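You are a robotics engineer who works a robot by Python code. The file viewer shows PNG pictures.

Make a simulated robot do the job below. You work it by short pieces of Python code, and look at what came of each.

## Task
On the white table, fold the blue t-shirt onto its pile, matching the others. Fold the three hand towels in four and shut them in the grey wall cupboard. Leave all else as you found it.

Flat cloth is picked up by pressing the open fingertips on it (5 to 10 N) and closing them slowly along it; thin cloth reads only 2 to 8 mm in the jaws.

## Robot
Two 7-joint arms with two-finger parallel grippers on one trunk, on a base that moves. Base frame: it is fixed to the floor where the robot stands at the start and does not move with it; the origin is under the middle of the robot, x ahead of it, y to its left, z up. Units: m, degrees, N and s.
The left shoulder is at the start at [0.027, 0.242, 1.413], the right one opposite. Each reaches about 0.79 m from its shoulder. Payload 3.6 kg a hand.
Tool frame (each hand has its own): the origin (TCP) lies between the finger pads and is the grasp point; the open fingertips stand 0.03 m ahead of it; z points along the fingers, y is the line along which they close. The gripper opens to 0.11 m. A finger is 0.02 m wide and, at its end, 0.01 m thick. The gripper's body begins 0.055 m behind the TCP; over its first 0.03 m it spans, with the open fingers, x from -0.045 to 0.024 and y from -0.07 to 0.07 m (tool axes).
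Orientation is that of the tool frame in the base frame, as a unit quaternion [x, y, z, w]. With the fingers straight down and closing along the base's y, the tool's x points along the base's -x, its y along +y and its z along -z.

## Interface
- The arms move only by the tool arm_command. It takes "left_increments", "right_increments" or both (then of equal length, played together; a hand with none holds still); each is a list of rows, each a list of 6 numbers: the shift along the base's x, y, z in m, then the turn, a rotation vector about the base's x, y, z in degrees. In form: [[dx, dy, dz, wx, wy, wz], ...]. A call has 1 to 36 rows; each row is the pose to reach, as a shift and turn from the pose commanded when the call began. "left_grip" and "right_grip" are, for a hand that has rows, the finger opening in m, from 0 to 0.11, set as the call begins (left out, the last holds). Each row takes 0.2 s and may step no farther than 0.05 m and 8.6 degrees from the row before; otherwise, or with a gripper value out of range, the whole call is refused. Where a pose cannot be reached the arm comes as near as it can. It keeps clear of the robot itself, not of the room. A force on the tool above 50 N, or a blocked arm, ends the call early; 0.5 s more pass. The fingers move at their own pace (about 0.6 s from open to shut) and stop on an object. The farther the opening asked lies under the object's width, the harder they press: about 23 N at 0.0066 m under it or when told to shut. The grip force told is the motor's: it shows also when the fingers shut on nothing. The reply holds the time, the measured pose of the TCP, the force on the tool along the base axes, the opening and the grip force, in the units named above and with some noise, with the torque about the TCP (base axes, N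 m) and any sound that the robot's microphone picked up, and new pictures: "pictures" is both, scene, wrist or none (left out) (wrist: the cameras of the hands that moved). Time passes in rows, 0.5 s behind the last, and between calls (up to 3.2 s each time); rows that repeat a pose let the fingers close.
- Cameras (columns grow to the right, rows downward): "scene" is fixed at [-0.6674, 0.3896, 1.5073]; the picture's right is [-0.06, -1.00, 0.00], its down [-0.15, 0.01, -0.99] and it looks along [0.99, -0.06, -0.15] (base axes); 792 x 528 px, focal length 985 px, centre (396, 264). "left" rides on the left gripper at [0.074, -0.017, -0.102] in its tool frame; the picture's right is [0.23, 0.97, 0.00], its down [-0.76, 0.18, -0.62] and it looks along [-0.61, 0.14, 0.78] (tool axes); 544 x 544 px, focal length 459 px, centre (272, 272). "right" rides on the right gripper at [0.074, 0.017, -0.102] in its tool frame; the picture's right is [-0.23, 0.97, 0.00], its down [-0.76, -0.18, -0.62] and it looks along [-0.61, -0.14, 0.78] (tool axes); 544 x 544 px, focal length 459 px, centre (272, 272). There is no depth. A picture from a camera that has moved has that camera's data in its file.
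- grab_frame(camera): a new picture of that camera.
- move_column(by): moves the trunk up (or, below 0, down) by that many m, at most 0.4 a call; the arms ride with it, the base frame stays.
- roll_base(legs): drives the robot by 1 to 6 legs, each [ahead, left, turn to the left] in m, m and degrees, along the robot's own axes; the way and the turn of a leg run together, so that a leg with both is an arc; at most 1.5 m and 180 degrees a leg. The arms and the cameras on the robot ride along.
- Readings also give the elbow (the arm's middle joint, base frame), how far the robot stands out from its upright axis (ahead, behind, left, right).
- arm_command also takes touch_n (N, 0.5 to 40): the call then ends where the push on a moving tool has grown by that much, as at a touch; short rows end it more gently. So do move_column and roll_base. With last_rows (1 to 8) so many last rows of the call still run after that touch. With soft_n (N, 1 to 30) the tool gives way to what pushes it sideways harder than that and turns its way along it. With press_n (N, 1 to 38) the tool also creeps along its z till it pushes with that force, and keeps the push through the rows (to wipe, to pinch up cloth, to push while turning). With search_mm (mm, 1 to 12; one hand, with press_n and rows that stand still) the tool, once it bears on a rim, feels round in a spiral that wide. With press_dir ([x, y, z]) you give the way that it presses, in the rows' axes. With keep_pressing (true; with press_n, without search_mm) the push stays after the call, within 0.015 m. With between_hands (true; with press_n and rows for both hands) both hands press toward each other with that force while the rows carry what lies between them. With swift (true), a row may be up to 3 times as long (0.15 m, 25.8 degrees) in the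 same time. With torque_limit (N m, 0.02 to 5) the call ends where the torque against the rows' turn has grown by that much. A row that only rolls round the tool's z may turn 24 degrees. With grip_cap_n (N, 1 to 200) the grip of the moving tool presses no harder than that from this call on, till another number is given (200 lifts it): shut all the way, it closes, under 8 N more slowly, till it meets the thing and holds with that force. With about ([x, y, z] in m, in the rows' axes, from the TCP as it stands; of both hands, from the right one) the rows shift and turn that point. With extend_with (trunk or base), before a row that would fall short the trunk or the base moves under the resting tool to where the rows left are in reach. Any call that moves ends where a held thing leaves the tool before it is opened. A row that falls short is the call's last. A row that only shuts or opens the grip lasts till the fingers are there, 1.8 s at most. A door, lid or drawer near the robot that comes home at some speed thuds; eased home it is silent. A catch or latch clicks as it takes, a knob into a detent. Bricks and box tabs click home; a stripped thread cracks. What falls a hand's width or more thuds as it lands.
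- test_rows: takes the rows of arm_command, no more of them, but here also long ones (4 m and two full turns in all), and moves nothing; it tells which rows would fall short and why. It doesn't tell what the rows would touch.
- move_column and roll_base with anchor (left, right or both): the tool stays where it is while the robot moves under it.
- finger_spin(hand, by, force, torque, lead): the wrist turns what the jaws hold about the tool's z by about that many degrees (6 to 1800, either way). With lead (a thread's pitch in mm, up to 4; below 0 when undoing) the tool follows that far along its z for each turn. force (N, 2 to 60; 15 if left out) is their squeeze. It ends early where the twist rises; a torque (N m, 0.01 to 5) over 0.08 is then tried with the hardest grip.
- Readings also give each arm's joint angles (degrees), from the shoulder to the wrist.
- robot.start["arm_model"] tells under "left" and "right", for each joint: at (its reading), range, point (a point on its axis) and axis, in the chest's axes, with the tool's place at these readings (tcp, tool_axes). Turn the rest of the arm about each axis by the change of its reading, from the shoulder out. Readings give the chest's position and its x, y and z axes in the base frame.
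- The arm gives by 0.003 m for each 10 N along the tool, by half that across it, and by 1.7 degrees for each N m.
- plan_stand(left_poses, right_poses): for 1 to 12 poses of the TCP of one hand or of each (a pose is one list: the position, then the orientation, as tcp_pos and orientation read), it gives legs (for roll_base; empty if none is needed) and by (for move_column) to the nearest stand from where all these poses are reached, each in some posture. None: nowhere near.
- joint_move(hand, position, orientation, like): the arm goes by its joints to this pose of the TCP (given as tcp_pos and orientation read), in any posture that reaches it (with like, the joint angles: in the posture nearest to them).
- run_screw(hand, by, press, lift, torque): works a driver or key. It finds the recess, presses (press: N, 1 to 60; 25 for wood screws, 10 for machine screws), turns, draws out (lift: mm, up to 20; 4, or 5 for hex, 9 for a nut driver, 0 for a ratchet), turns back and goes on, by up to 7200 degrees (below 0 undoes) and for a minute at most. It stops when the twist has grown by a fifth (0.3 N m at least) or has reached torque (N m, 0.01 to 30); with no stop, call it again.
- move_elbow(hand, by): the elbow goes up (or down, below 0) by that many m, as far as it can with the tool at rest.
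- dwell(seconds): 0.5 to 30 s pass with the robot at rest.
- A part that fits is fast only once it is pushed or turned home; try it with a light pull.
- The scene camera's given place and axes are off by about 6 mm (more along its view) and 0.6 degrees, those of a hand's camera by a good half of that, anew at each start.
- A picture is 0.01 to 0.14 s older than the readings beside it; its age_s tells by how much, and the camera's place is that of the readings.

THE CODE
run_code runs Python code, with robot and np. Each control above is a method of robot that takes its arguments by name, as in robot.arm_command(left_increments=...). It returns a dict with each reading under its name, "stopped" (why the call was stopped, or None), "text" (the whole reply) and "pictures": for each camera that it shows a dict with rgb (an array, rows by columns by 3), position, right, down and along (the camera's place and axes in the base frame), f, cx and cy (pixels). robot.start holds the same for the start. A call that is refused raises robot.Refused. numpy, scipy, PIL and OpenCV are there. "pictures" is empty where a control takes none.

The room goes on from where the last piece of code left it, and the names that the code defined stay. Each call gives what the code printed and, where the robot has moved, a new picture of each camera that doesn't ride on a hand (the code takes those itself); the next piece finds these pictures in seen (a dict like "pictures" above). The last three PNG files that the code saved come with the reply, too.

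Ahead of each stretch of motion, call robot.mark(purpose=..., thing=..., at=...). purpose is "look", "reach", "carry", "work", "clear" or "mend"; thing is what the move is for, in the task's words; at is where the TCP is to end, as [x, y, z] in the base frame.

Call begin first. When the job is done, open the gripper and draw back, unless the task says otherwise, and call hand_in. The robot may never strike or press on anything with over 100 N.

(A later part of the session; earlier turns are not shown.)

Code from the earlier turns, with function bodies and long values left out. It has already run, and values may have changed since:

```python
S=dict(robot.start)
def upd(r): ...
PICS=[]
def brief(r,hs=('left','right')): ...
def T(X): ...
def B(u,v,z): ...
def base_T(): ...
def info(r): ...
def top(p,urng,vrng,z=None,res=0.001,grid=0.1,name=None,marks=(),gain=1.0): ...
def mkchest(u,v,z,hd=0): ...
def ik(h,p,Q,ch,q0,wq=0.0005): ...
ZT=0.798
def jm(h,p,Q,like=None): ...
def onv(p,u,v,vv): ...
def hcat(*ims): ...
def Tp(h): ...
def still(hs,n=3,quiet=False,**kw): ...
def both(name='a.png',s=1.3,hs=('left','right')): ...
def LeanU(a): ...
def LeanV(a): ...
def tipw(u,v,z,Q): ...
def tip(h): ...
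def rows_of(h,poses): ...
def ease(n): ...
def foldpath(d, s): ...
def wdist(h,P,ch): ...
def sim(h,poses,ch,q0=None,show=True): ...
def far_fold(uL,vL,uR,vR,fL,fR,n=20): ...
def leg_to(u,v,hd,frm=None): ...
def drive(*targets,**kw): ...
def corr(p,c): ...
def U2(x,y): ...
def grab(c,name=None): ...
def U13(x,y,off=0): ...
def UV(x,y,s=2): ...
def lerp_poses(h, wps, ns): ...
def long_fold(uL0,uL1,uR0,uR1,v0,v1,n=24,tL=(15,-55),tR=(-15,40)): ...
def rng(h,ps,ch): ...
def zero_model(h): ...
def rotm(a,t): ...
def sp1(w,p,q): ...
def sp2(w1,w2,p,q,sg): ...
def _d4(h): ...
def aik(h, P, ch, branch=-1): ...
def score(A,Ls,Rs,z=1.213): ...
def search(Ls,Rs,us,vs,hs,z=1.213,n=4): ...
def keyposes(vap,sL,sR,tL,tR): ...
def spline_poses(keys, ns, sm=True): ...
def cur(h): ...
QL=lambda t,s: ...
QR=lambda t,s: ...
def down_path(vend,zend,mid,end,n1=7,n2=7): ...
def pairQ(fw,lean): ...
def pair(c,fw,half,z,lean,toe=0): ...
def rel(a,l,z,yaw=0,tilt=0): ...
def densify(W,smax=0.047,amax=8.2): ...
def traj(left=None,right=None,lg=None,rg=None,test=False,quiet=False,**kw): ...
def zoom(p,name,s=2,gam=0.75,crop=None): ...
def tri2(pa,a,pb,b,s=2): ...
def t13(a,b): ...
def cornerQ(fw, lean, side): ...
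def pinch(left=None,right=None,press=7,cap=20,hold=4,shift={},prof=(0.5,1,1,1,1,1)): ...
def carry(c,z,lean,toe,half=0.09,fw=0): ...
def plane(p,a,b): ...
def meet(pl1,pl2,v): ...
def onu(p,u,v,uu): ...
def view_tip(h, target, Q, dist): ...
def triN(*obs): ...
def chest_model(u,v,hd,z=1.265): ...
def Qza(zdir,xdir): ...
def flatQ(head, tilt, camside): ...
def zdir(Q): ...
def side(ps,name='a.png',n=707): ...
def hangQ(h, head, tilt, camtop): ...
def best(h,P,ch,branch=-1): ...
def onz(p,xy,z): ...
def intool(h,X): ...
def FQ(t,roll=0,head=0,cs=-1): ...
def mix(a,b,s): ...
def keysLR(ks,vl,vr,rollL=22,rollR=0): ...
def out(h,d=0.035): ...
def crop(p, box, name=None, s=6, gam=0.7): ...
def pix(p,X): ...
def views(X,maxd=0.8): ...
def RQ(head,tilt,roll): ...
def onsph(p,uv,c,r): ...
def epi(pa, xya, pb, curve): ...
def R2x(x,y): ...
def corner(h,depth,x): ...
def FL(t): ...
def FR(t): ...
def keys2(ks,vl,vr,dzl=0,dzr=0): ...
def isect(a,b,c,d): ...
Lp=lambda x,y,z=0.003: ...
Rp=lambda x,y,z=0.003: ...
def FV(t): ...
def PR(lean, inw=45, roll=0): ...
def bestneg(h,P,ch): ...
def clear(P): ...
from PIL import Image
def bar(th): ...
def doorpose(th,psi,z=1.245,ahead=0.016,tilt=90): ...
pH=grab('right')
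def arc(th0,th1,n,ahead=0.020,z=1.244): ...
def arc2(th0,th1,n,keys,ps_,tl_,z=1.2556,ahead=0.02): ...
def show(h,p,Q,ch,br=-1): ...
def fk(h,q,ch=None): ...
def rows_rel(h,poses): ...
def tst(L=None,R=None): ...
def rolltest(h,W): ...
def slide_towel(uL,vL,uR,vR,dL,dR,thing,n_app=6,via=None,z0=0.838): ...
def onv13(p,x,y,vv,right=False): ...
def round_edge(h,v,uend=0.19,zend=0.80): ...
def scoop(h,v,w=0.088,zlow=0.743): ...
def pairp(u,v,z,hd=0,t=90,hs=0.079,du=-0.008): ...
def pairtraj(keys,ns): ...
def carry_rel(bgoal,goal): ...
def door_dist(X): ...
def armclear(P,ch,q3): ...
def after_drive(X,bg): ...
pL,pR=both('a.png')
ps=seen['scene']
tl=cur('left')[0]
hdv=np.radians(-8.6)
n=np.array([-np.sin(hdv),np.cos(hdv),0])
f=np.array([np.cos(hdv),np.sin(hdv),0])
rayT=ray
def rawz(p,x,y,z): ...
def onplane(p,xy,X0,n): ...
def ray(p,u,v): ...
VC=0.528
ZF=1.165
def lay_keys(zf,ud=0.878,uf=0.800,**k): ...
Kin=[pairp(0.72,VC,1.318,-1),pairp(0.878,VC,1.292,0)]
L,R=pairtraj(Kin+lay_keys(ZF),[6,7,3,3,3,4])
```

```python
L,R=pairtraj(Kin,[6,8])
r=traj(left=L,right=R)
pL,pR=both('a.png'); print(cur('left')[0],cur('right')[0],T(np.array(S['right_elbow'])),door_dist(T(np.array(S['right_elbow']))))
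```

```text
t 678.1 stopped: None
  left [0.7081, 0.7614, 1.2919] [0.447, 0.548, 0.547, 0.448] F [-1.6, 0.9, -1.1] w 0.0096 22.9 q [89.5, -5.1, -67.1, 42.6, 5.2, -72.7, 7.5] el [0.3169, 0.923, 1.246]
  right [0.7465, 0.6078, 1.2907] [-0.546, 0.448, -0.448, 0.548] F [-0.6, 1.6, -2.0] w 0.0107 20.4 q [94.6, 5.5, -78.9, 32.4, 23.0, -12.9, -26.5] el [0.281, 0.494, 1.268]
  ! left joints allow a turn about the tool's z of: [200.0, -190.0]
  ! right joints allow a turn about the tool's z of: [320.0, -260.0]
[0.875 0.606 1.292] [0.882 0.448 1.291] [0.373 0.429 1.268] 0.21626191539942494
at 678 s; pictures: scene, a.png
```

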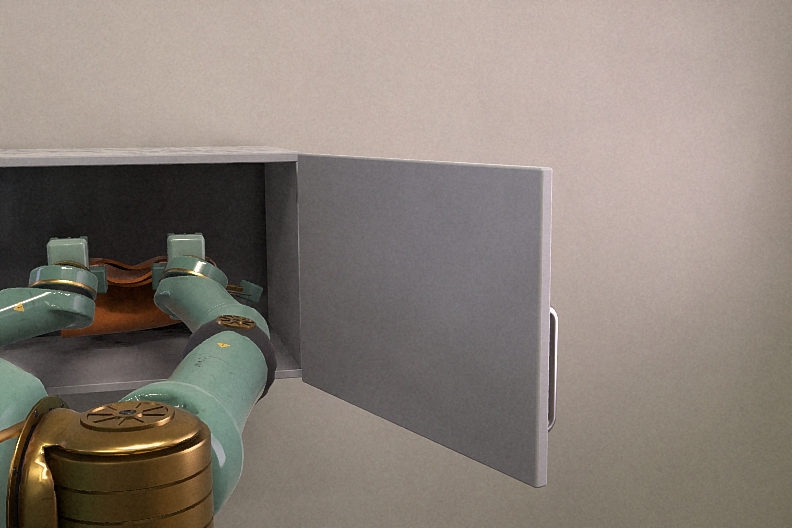

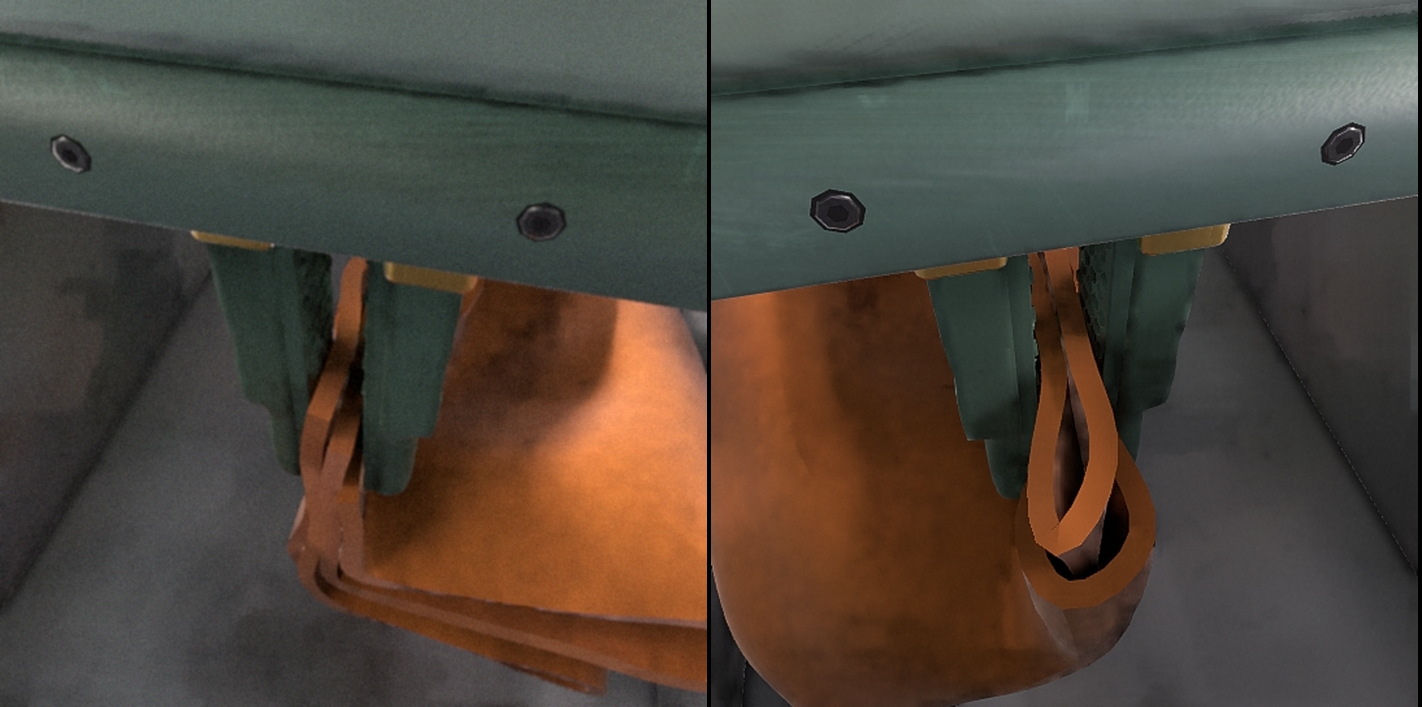

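```python
ps=seen['scene']; print([np.round(onu(ps,*xy,0.91),3) for xy in [(63,335),(120,333),(180,323)]])
L,R=pairtraj(lay_keys(ZF),[3,3,3,4])
traj(left=L,right=R,test=True)
r=traj(left=L,right=R)
pL,pR=both('a.png'); print(cur('left')[0],cur('right')[0],T(np.array(S['right_elbow'])),door_dist(T(np.array(S['right_elbow']))))
crop(grab('scene'),(0,0,10,10)) if False else None
```

```text
[array([0.91 , 0.622, 1.187]), array([0.91 , 0.541, 1.185]), array([0.91 , 0.454, 1.195])]
14 every row is in reach
t 681.5 stopped: None
  left [0.6366, 0.7474, 1.2101] [0.57, 0.696, 0.338, 0.276] F [-0.9, 1.2, -1.0] w 0.0096 23.3 q [82.1, -7.7, -45.5, 55.0, 38.4, -107.4, -2.4] el [0.311, 0.9159, 1.215]
  right [0.6764, 0.595, 1.2116] [0.696, -0.569, 0.277, -0.34] F [-0.4, 0.6, -0.3] w 0.0107 20.9 q [100.5, 15.6, -87.2, 52.3, 85.5, -56.5, -47.8] el [0.2699, 0.44, 1.295]
  ! left joints allow a turn about the tool's z of: [180.0, -190.0]
  ! right joints allow a turn about the tool's z of: [220.0, -120.0]
[0.795 0.607 1.192] [0.804 0.45  1.193] [0.352 0.378 1.295] 0.17545719912822064
at 682 s; pictures: scene, a.png
```

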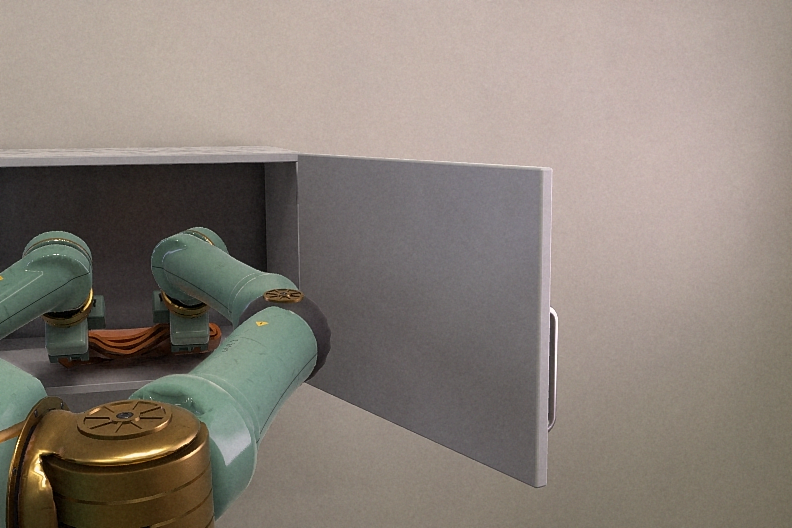

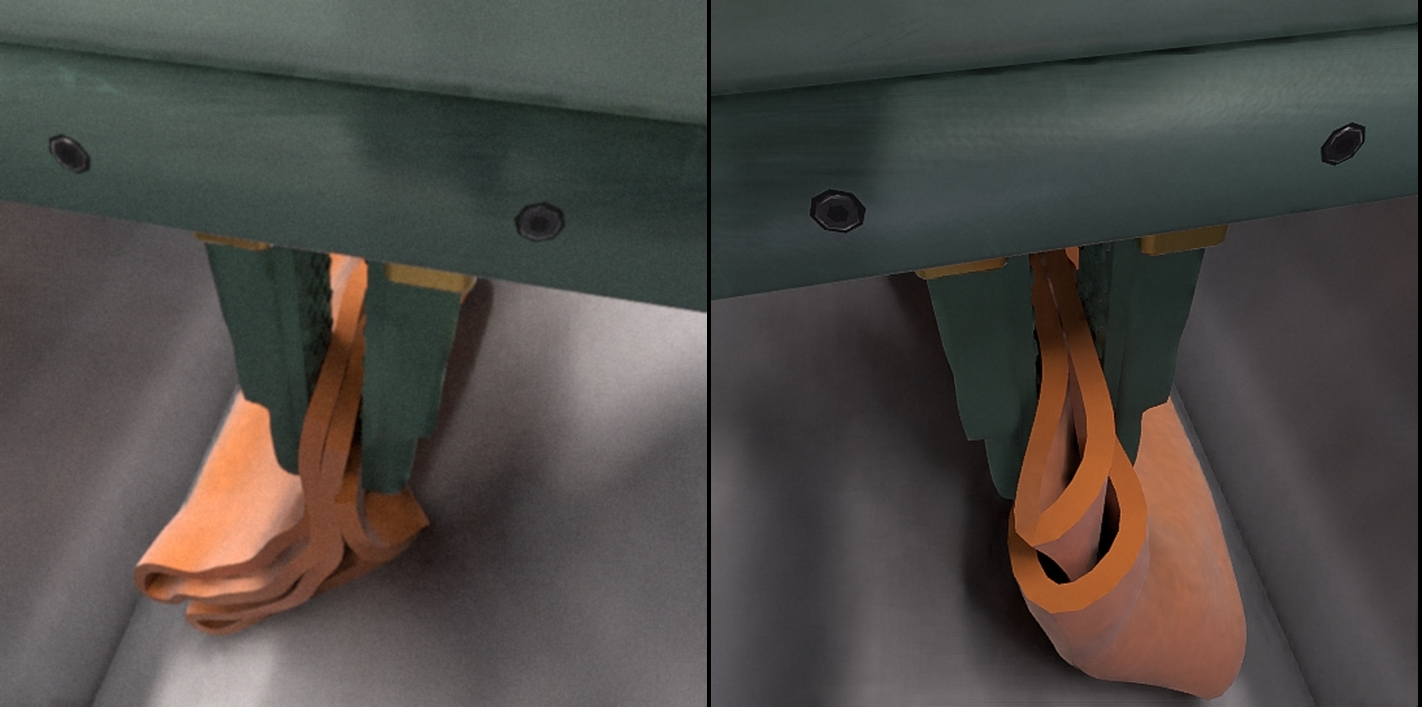

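```python
crop(pL,(150,650,750,1030),'c.png',s=4,gam=0.6)
zoom(pR,'z.png',gam=0.6)
for vv in (0.636,0.642):
    print(vv,[tuple(float(x) for x in onv13(pL,*xy,vv)[[0,2]]) for xy in [(350,500),(360,545),(385,555),(428,522),(370,575),(310,600),(225,630),(190,615),(138,577)]])
print(Lp(225,632,ZF-ZT),Lp(428,525,ZF-ZT),Rp(1215,697,ZF-ZT),Rp(1100,675,ZF-ZT))
```

```text
0.636 [(0.763, 1.207), (0.777, 1.193), (0.776, 1.188), (0.756, 1.195), (0.789, 1.181), (0.823, 1.174), (0.896, 1.162), (0.894, 1.177), (0.873, 1.205)]
0.642 [(0.751, 1.214), (0.764, 1.202), (0.762, 1.198), (0.745, 1.204), (0.773, 1.192), (0.802, 1.186), (0.865, 1.176), (0.864, 1.189), (0.845, 1.213)]
[0.889 0.638 1.165] [0.792 0.617 1.165] [0.909 0.402 1.165] [0.843 0.409 1.165]
at 682 s; pictures: c.png, z.png
```

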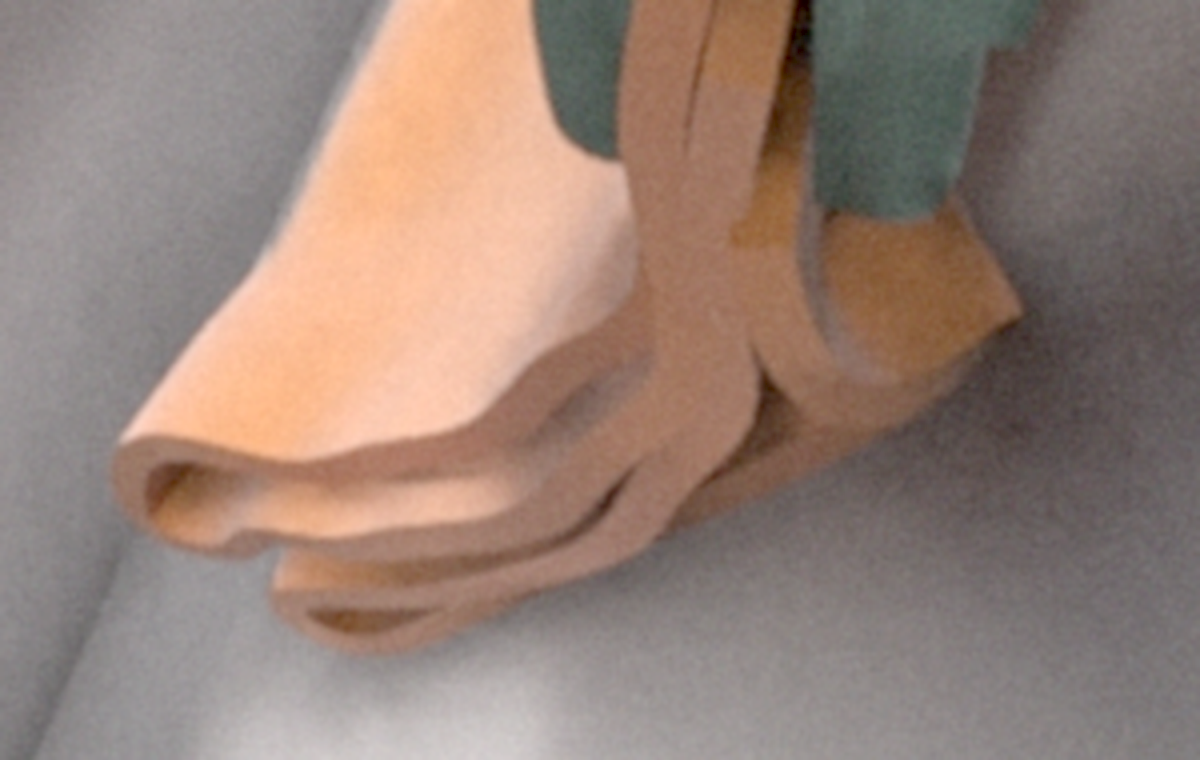

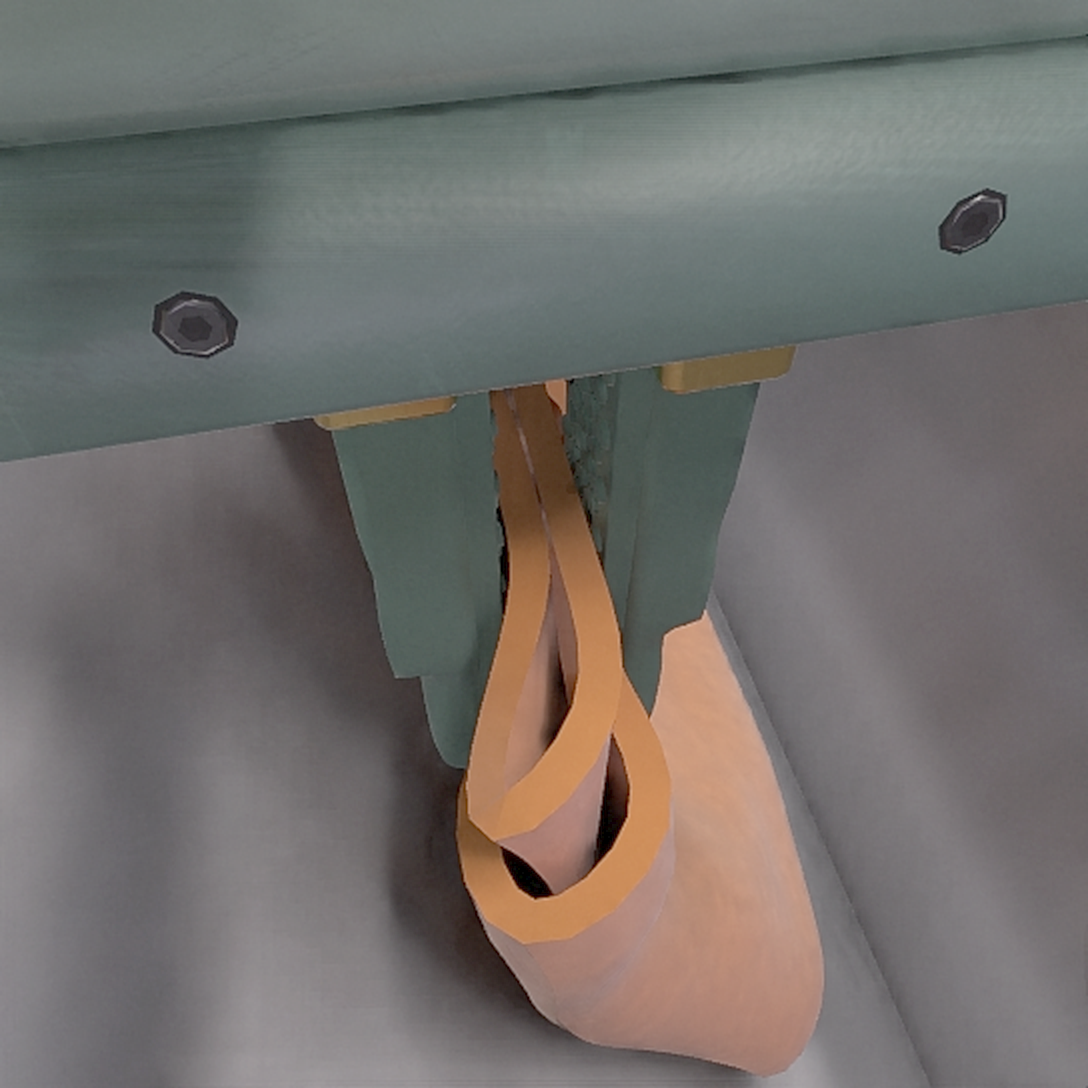

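```python
def release_keys(zf,uf=0.800,hs=0.079,du=-0.008):
    return [pairp(uf-0.004,VC,zf+0.029,0,52,hs=hs,du=du),pairp(uf-0.05,VC,zf+0.036,0,52,hs=hs+0.008,du=du),pairp(uf-0.10,VC,zf+0.055,0,52,hs=hs+0.012,du=du),pairp(uf-0.125,VC,zf+0.085,0,52,hs=hs+0.012,du=0)]
L,R=pairtraj(release_keys(ZF),[2,4,3,3])
traj(left=L,right=R,test=True)
robot.mark(purpose="clear",thing="orange hand towel",at=[float(x) for x in R[-1][0]])
r=traj(left=L,right=R,lg=0.032,rg=0.032,grip_cap_n=200)
pL,pR=both('a.png'); print(cur('left')[0],cur('right')[0],T(np.array(S['right_elbow'])),door_dist(T(np.array(S['right_elbow']))))
```

```text
13 every row is in reach
t 684.7 stopped: None
  left [0.5164, 0.7357, 1.2688] [0.569, 0.695, 0.34, 0.28] F [-0.8, 1.4, -1.3] w 0.0316 0.1 q [70.8, -17.6, -31.2, 85.9, 44.1, -151.7, 12.1] el [0.281, 0.872, 1.1641]
  right [0.5522, 0.5568, 1.2686] [0.696, -0.57, 0.278, -0.336] F [-0.7, 0.7, -0.2] w 0.0316 0.1 q [110.9, 39.2, -89.6, 93.9, 87.6, -70.7, -24.6] el [0.2029, 0.328, 1.3329]
  ! left joints allow a turn about the tool's z of: [210.0, -170.0]
  ! right joints allow a turn about the tool's z of: [190.0, -140.0]
[0.675 0.619 1.25 ] [0.675 0.437 1.25 ] [0.264 0.281 1.333] 0.11323723139611505
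at 685 s; pictures: scene, a.png
```

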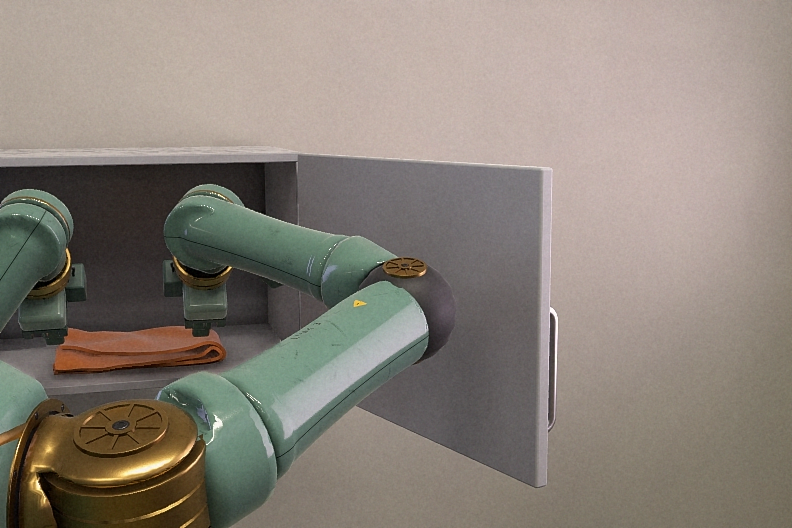

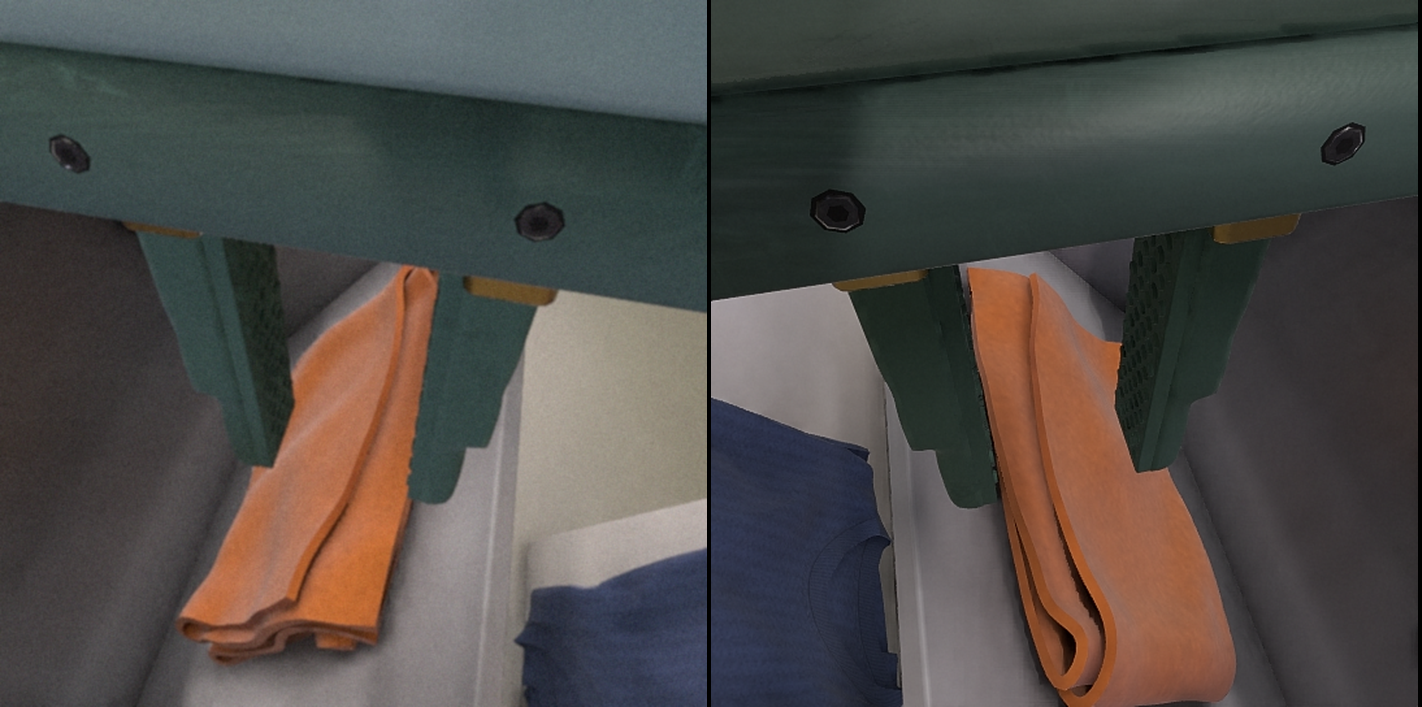

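```python
crop(pL,(240,860,640,1060),'c.png',s=6,gam=0.6)
ps=grab('scene'); Image.fromarray(ps['rgb'][300:400,30:250]).resize((1320,600),Image.LANCZOS).save('s.png')
h=ZF-ZT
print('left end',Lp(378,640,h+0.003),Lp(355,650,h+0.002),Lp(222,663,h+0.002),Lp(180,628,h+0.025))
print('right end',Rp(1060,690,h+0.008),Rp(1228,700,h+0.012),Rp(968,268,h+0.004))
print('floor front',Lp(500,690,h),Lp(512,400,h),Rp(905,690,h),Rp(890,400,h))
```

```text
left end [0.758 0.634 1.168] [0.773 0.637 1.167] [0.892 0.64  1.167] [0.909 0.629 1.19 ]
right end [0.762 0.405 1.173] [0.895 0.397 1.177] [0.761 0.633 1.169]
floor front [0.699 0.65  1.165] [0.703 0.543 1.165] [0.698 0.408 1.165] [0.699 0.513 1.165]
at 685 s; pictures: c.png, s.png
```

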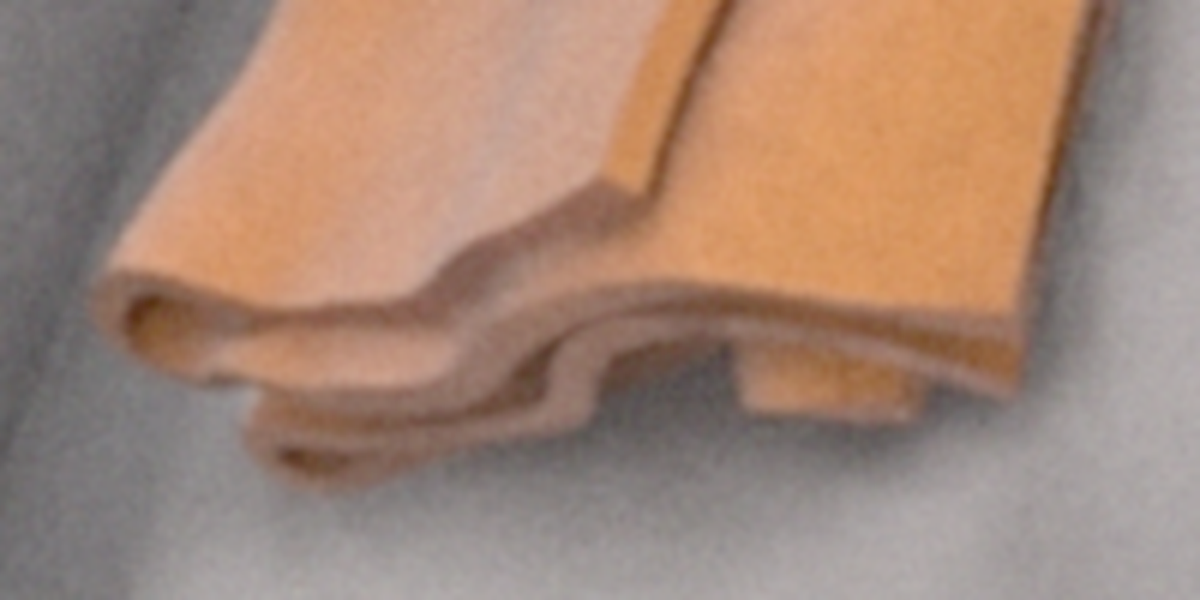

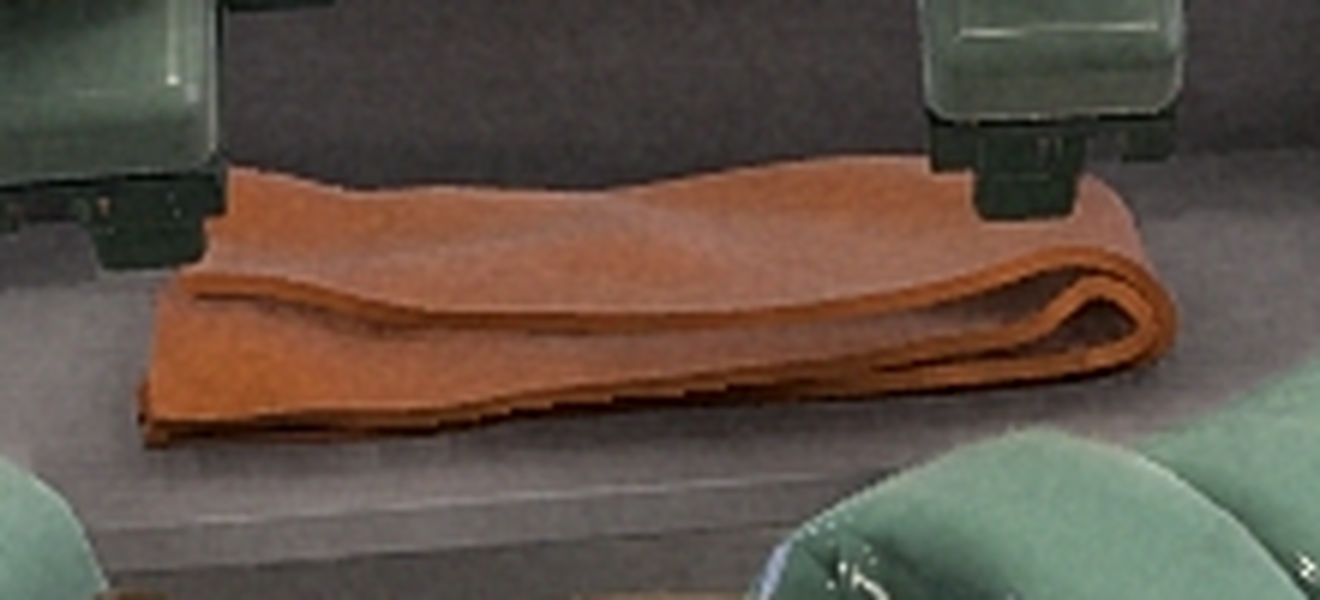

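```python
def z13(x,y,right=False): return ((x-(711 if right else 0))*2/1.3, y*2/1.3)
print('L4 corner',triN((pL,z13(293,598)),(pR,z13(1035,274,True))))
print('L3 corner',triN((pL,z13(377,628)),(pR,z13(969,269,True))))
print('L4 right ', triN((pL,z13(405,272)),(pR,z13(1108,668,True))))
c2z=lambda x,y:(240+x/3,860+y/3)
for vv in (0.630,0.635):
    print(vv,{k:tuple(float(a) for a in np.round(onv(pL,*UV(*c2z(*xy)),vv),3)[[0,2]]) for k,xy in dict(L4c=(625,190),L4m=(420,300),loop=(130,275),loopfar=(95,310),hump=(640,290),L3c=(1020,320),L2c=(1015,390),L2foot=(560,415),L1a=(745,410),L1c=(910,420),low=(320,490)).items()})
for xy in [(1035,274),(1040,400),(1052,520),(1075,590),(1105,650)]:
    print([np.round(Rp(*xy,ZF-ZT+hh),3) for hh in (0.015,0.025)])
crop(pR,(350,380,800,1088),'c.png',s=3,gam=0.6)
```

```text
L4 corner (array([0.788, 0.625, 1.194]), [[3.3, 1.0], [2.3, -0.7]])
L3 corner (array([0.76, 0.63, 1.17]), [[1.4, 0.4], [1.0, -0.2]])
L4 right  (array([0.793, 0.411, 1.176]), [[-0.1, -0.0], [-0.1, -0.0]])
0.63 {'L4c': (0.772, 1.201), 'L4m': (0.835, 1.187), 'loop': (0.876, 1.202), 'loopfar': (0.901, 1.195), 'hump': (0.799, 1.183), 'L3c': (0.76, 1.168), 'L2c': (0.779, 1.153), 'L2foot': (0.86, 1.154), 'L1a': (0.825, 1.153), 'L1c': (0.803, 1.147), 'low': (0.961, 1.133)}
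0.635 {'L4c': (0.755, 1.211), 'L4m': (0.812, 1.197), 'loop': (0.85, 1.211), 'loopfar': (0.873, 1.205), 'hump': (0.779, 1.194), 'L3c': (0.744, 1.18), 'L2c': (0.761, 1.167), 'L2foot': (0.835, 1.168), 'L1a': (0.803, 1.166), 'L1c': (0.783, 1.161), 'low': (0.928, 1.148)}
[array([0.819, 0.658, 1.18 ]), array([0.8  , 0.637, 1.19 ])]
[array([0.785, 0.539, 1.18 ]), array([0.769, 0.526, 1.19 ])]
[array([0.771, 0.469, 1.18 ]), array([0.756, 0.462, 1.19 ])]
[array([0.776, 0.439, 1.18 ]), array([0.76 , 0.434, 1.19 ])]
[array([0.787, 0.417, 1.18 ]), array([0.771, 0.413, 1.19 ])]
at 685 s; pictures: c.png
```

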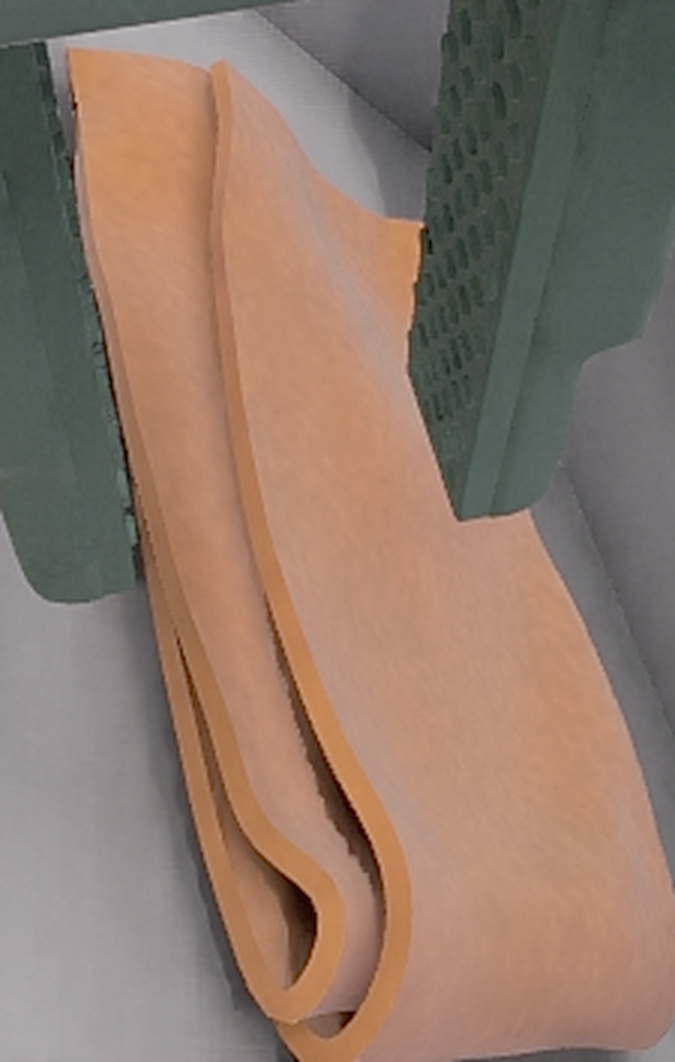

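```python
robot.mark(purpose="reach",thing="red hand towel",at=[float(x) for x in tipw(0.50,1.165,0.845,FR(45))[0]])
drive((-0.175,1.245,0))
print(cur('left')[0],cur('right')[0])
L,R=pairtraj([pairp(0.385,1.245,0.97,0,45,hs=0.082,du=0)],[12])
traj(left=L,right=R,test=True)
```

```text
t 688.8 stopped: None
  left [0.1425, 1.3237, 1.2686] [0.461, 0.771, 0.376, 0.227] F [-1.5, 0.7, -1.3] w 0.0316 0.1 q [70.8, -17.6, -31.2, 85.9, 44.1, -151.7, 12.1] el [-0.1221, 1.3861, 1.1641]
  right [0.2282, 1.1626, 1.2688] [0.772, -0.462, 0.226, -0.373] F [-0.7, 0.7, -0.2] w 0.0316 0.1 q [110.9, 39.2, -89.6, 93.9, 87.6, -70.7, -24.6] el [-0.0389, 0.842, 1.3328]
base (array([-0.175,  1.251]), 0.1) stands out [0.67, 0.3, 0.31, 0.48]
[0.424 1.276 1.25 ] [0.476 1.101 1.25 ]
13 every row is in reach
at 689 s; pictures: scene
```

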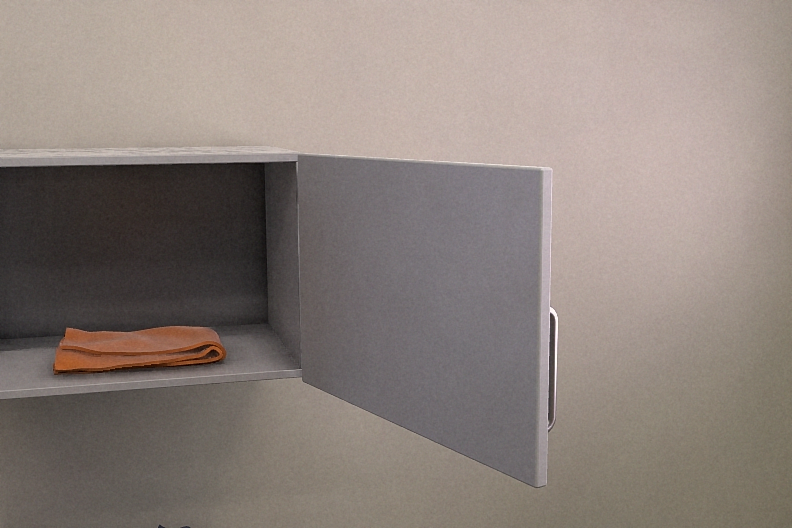

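```python
L,R=pairtraj([pairp(0.385,1.245,0.945,0,45,hs=0.082,du=0)],[12])
r=traj(left=L,right=R,lg=0.07,rg=0.07)
pL,pR=both('a.png'); print(cur('left')[0],cur('right')[0])
print(views((0.40,1.35,0.81),maxd=0.5)[-8:])
```

```text
t 691.9 stopped: None
  left [0.0942, 1.3725, 0.9663] [0.585, 0.715, 0.298, 0.241] F [-0.6, 1.0, -1.1] w 0.0696 0.0 q [42.7, 17.6, -55.4, 102.8, 35.1, -101.6, -1.8] el [-0.234, 1.546, 1.0311]
  right [0.1261, 1.2119, 0.966] [0.715, -0.585, 0.243, -0.297] F [-0.4, 0.6, -0.2] w 0.0696 0.0 q [82.0, 26.1, -104.3, 103.9, 51.2, -86.6, 31.3] el [-0.019, 0.9099, 1.189]
  ! left joints allow a turn about the tool's z of: [230.0, -110.0]
  ! right joints allow a turn about the tool's z of: [210.0, -230.0]
[0.385 1.327 0.945] [0.384 1.163 0.945]
[(64, 'right', (401, 465), 0.42, [0.41, 1.06, 1.11]), (65, 'left', (783, 640), 0.49, [0.46, 1.62, 1.21]), (67, 'left', (783, 640), 0.49, [0.46, 1.62, 1.21]), (68, 'left', (726, 542), 0.49, [0.58, 1.61, 1.19]), (128, 'left', (532, 684), 0.29, [0.26, 1.28, 1.06]), (188, 'left', (731, 639), 0.14, [0.32, 1.43, 0.89]), (200, 'left', (268, 954), 0.34, [0.34, 1.24, 1.13]), (270, 'right', (188, 441), 0.35, [0.28, 1.09, 1.02])]
at 692 s; pictures: scene, a.png
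```

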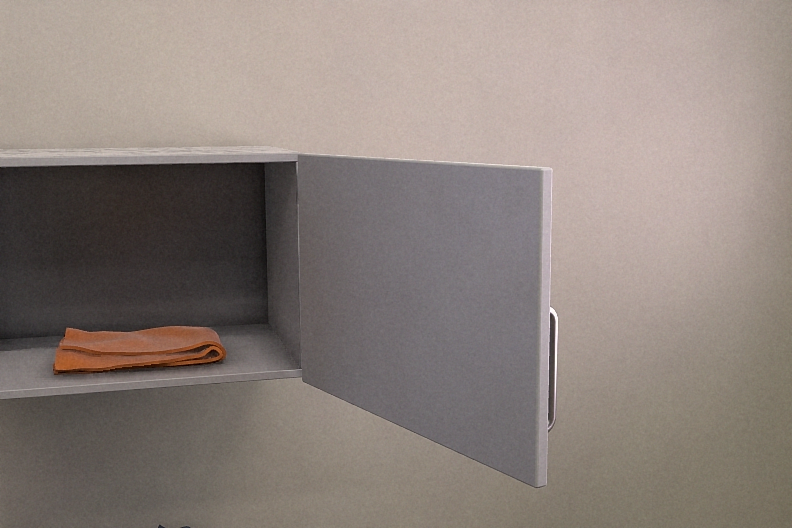

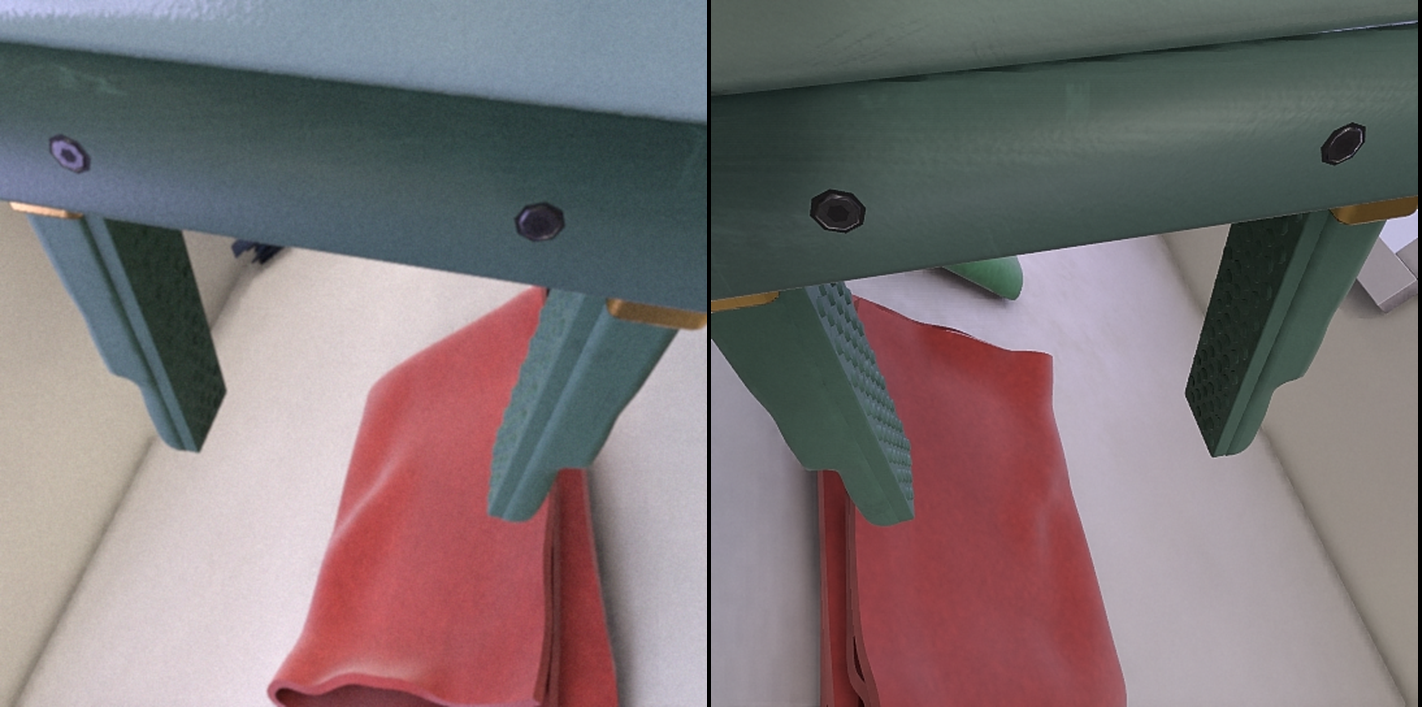

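```python
print('bottom edge',[np.round(Lp(*xy,0.002),3) for xy in [(616,700),(604,600),(586,472)]],[np.round(Rp(*xy,0.002),3) for xy in [(820,475),(822,600),(822,700)]])
print('top edge',[np.round(Lp(*xy,0.012),3) for xy in [(536,698),(546,600),(549,490)]],[np.round(Rp(*xy,0.014),3) for xy in [(856,520),(860,620),(875,700)]])
print('mid edge',[np.round(Lp(*xy,0.006),3) for xy in [(558,700),(560,520)]],[np.round(Rp(*xy,0.006),3) for xy in [(846,520),(848,660)]])
print('far',[np.round(Lp(*xy,0.015),3) for xy in [(268,692),(330,540),(370,393)]],[np.round(Rp(*xy,0.015),3) for xy in [(1052,355),(1072,500),(1126,695)]])
print('left end',np.round(Rp(950,330,0.012),3),np.round(Lp(440,700,0.012),3),'right end',np.round(Lp(460,335,0.02),3))
zoom(PICS[188],'z.png')
```

```text
bottom edge [array([0.391, 1.345, 0.8  ]), array([0.394, 1.311, 0.8  ]), array([0.401, 1.254, 0.8  ])] [array([0.4  , 1.238, 0.8  ]), array([0.402, 1.183, 0.8  ]), array([0.402, 1.148, 0.8  ])]
top edge [array([0.416, 1.349, 0.81 ]), array([0.413, 1.314, 0.81 ]), array([0.413, 1.266, 0.81 ])] [array([0.41 , 1.212, 0.812]), array([0.411, 1.171, 0.812]), array([0.416, 1.144, 0.812])]
mid edge [array([0.411, 1.347, 0.804]), array([0.411, 1.278, 0.804])] [array([0.41 , 1.216, 0.804]), array([0.41 , 1.16 , 0.804])]
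far [array([0.573, 1.356, 0.813]), array([0.554, 1.274, 0.813]), array([0.552, 1.169, 0.813])] [array([0.577, 1.371, 0.813]), array([0.555, 1.246, 0.813]), array([0.557, 1.138, 0.813])]
left end [0.48  1.355 0.81 ] [0.46  1.352 0.81 ] right end [0.472 1.155 0.818]
at 692 s; pictures: z.png
```

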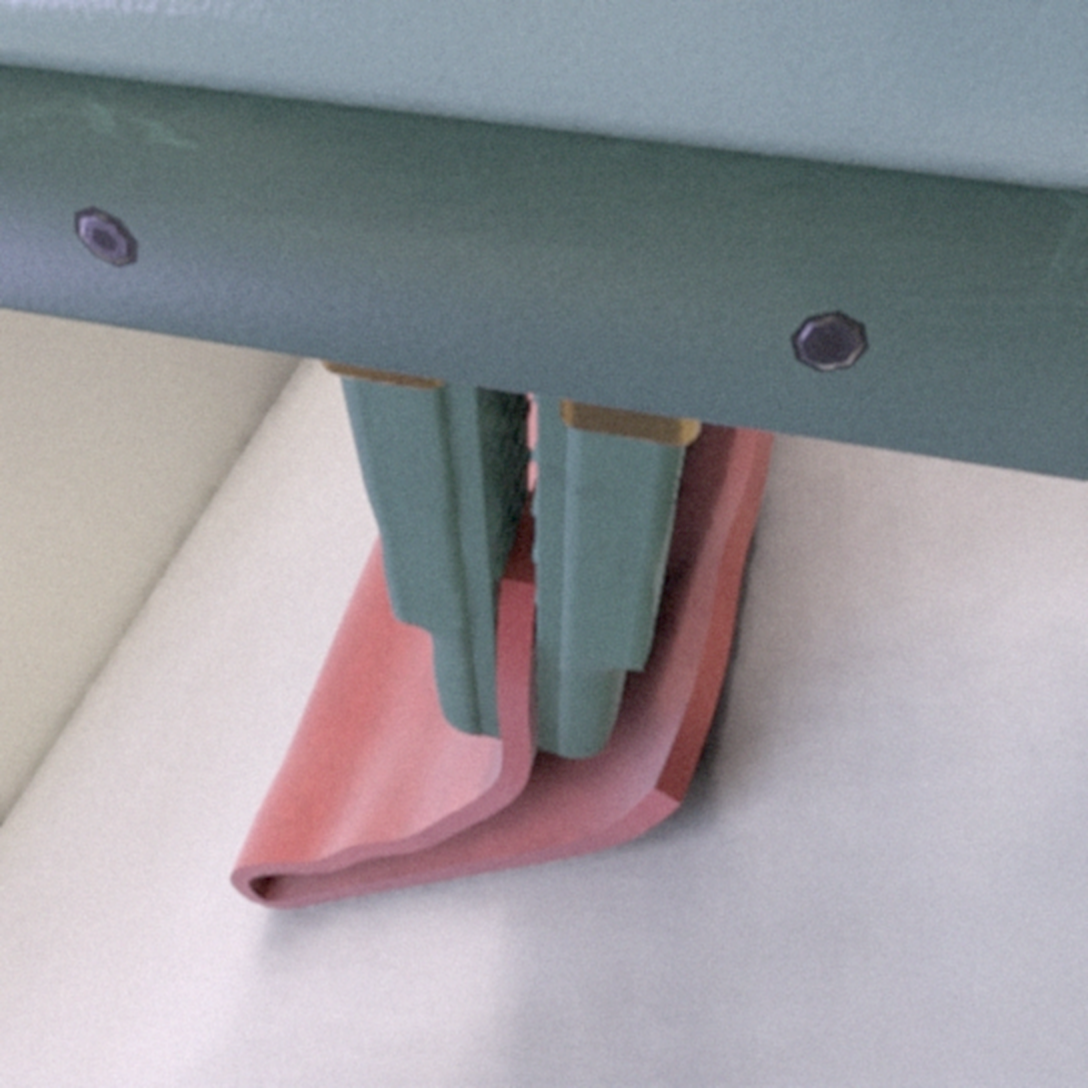

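```python
def slide_towel(uL,vL,uR,vR,dL,dR,thing,n_app=7,z0=0.849):
    PL=(np.array([uL,vL,z0]),FL(45)); PR=(np.array([uR,vR,z0]),FR(45))
    def way(h,P):
        c=cur(h); m=P[0]+np.array([-0.022,0,0.035]); m[1]=P[0][1]
        return spline_poses([c,(m,P[1]),P],[4,3])
    r=traj(left=way('left',PL),right=way('right',PR))
    if r['stopped']: return r
    robot.mark(purpose="work",thing=thing,at=[float(x) for x in tipw(uR+dR[0],vR+dR[1],0.842,FR(45))[0]])
    n=12; s=np.linspace(0,1,n+1)[1:]; s=s*s*(3-2*s); s=np.concatenate([np.zeros(4),s])
    def rows(d):
        D=B(d[0],d[1],0)-B(0,0,0)
        return [[float(D[0]*k),float(D[1]*k),0,0,0,0] for k in s]
    r=robot.arm_command(left_increments=rows(dL),right_increments=rows(dR),press_n=3,press_dir=[0,0,-1]); upd(r); brief(r)
    return r
r=slide_towel(0.502,1.318,0.502,1.162,(-0.165,0),(-0.170,0),"red hand towel")
pL,pR=both('a.png')
print(cur('left')[0],cur('right')[0])
```

```text
t 693.9 stopped: None
  left [0.2108, 1.3866, 0.8704] [0.585, 0.716, 0.296, 0.242] F [-0.9, 1.1, -1.4] w 0.0696 0.0 q [54.4, 4.7, -63.1, 53.4, 24.0, -60.2, -15.7] el [-0.174, 1.4859, 1.069]
  right [0.2419, 1.2342, 0.8705] [0.716, -0.584, 0.243, -0.295] F [-0.4, 0.4, -0.3] w 0.0696 0.1 q [74.2, 9.7, -107.0, 56.2, 43.5, -51.2, 8.6] el [-0.031, 0.996, 1.1439]
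  ! left joints allow a turn about the tool's z of: [200.0, -170.0]
  ! right joints allow a turn about the tool's z of: [230.0, -200.0]
t 697.4 stopped: None
  left [0.0501, 1.3536, 0.8599] [0.583, 0.715, 0.297, 0.248] F [1.3, 0.7, 3.8] w 0.0687 0.0 q [31.0, 17.6, -60.8, 97.1, 16.0, -86.0, 0.0] el [-0.286, 1.5351, 0.995]
  right [0.0753, 1.2003, 0.8631] [0.714, -0.584, 0.242, -0.299] F [0.6, 1.9, 3.6] w 0.0687 0.0 q [64.3, 25.7, -103.8, 100.7, 33.2, -86.3, 35.4] el [-0.0541, 0.9051, 1.107]
  ! left joints allow a turn about the tool's z of: [240.0, -100.0]
  ! right joints allow a turn about the tool's z of: [210.0, -240.0]
[0.338 1.317 0.839] [0.332 1.162 0.842]
at 698 s; pictures: scene, a.png
```

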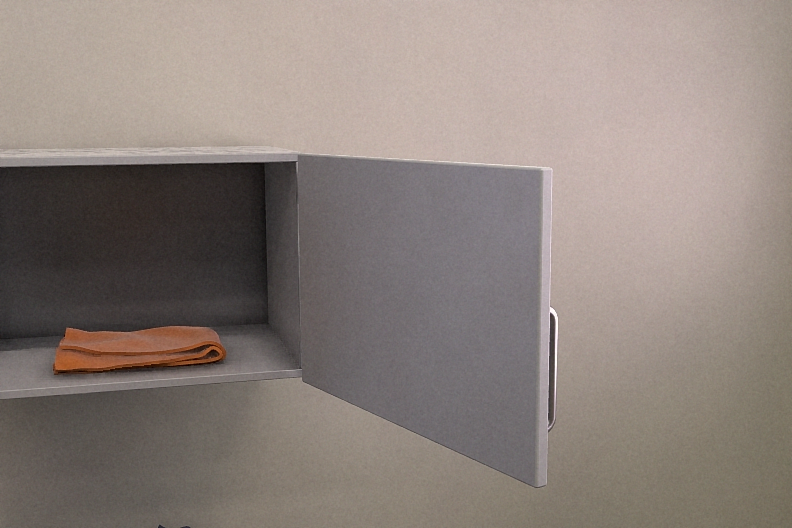

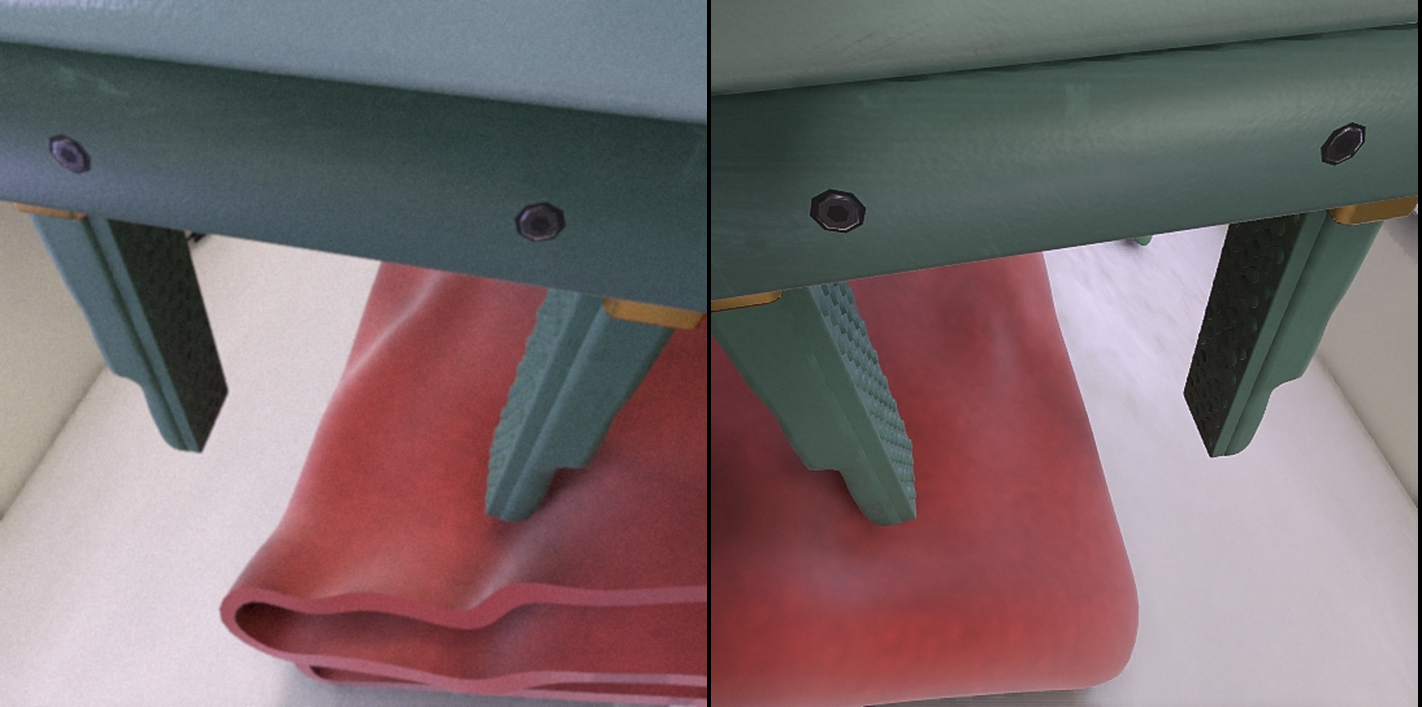

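```python
def round_edge(h,v,uend=0.20,zend=0.80):
    c=cur(h); F=FL if h=='left' else FR
    return spline_poses([c,(np.array([c[0][0]-0.03,c[0][1],c[0][2]+0.045]),F(50)),(np.array([0.22,v,0.876]),F(72)),(np.array([uend,v,zend]),F(90))],[3,4,5])
L=round_edge('left',1.318,0.203,0.790); R=round_edge('right',1.162,0.208,0.802)
for p,Q in L:
    lo=p+Q.apply([0,0,0.03]); y=Q.as_matrix()[:,1]; y=y if y[2]<0 else -y
    print(np.round(T(lo+0.045*y)[[0,2]],3),end=' ')
traj(left=L,right=R,test=True)
robot.mark(purpose="reach",thing="red hand towel",at=[float(x) for x in tipw(0.273,1.162,0.805,FR(90))[0]])
r=traj(left=L,right=R)
pL,pR=both('a.png'); print(cur('left')[0],cur('right')[0])
```

```text
[0.304 0.817] [0.296 0.836] [0.285 0.848] [0.272 0.848] [0.251 0.844] [0.227 0.84 ] [0.209 0.836] [0.205 0.83 ] [0.202 0.819] [0.201 0.802] [0.201 0.782] [0.202 0.758] [0.203 0.745] 13 every row is in reach
t 700.7 stopped: None
  left [-0.092, 1.327, 0.7882] [0.451, 0.547, 0.545, 0.448] F [-1.3, 1.1, -1.0] w 0.0696 0.1 q [12.4, 15.8, -81.6, 74.5, -58.0, -92.9, 57.9] el [-0.3841, 1.5021, 0.9572]
  right [-0.0549, 1.1744, 0.8016] [0.547, -0.451, 0.447, -0.545] F [-0.9, 1.3, -1.7] w 0.0696 0.0 q [35.1, 16.5, -115.7, 80.3, -15.0, -123.5, 78.6] el [-0.167, 0.9301, 0.99]
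  ! left joints allow a turn about the tool's z of: [280.0, -120.0]
  ! right joints allow a turn about the tool's z of: [110.0, -290.0]
[0.202 1.319 0.788] [0.208 1.162 0.801]
at 701 s; pictures: scene, a.png
```

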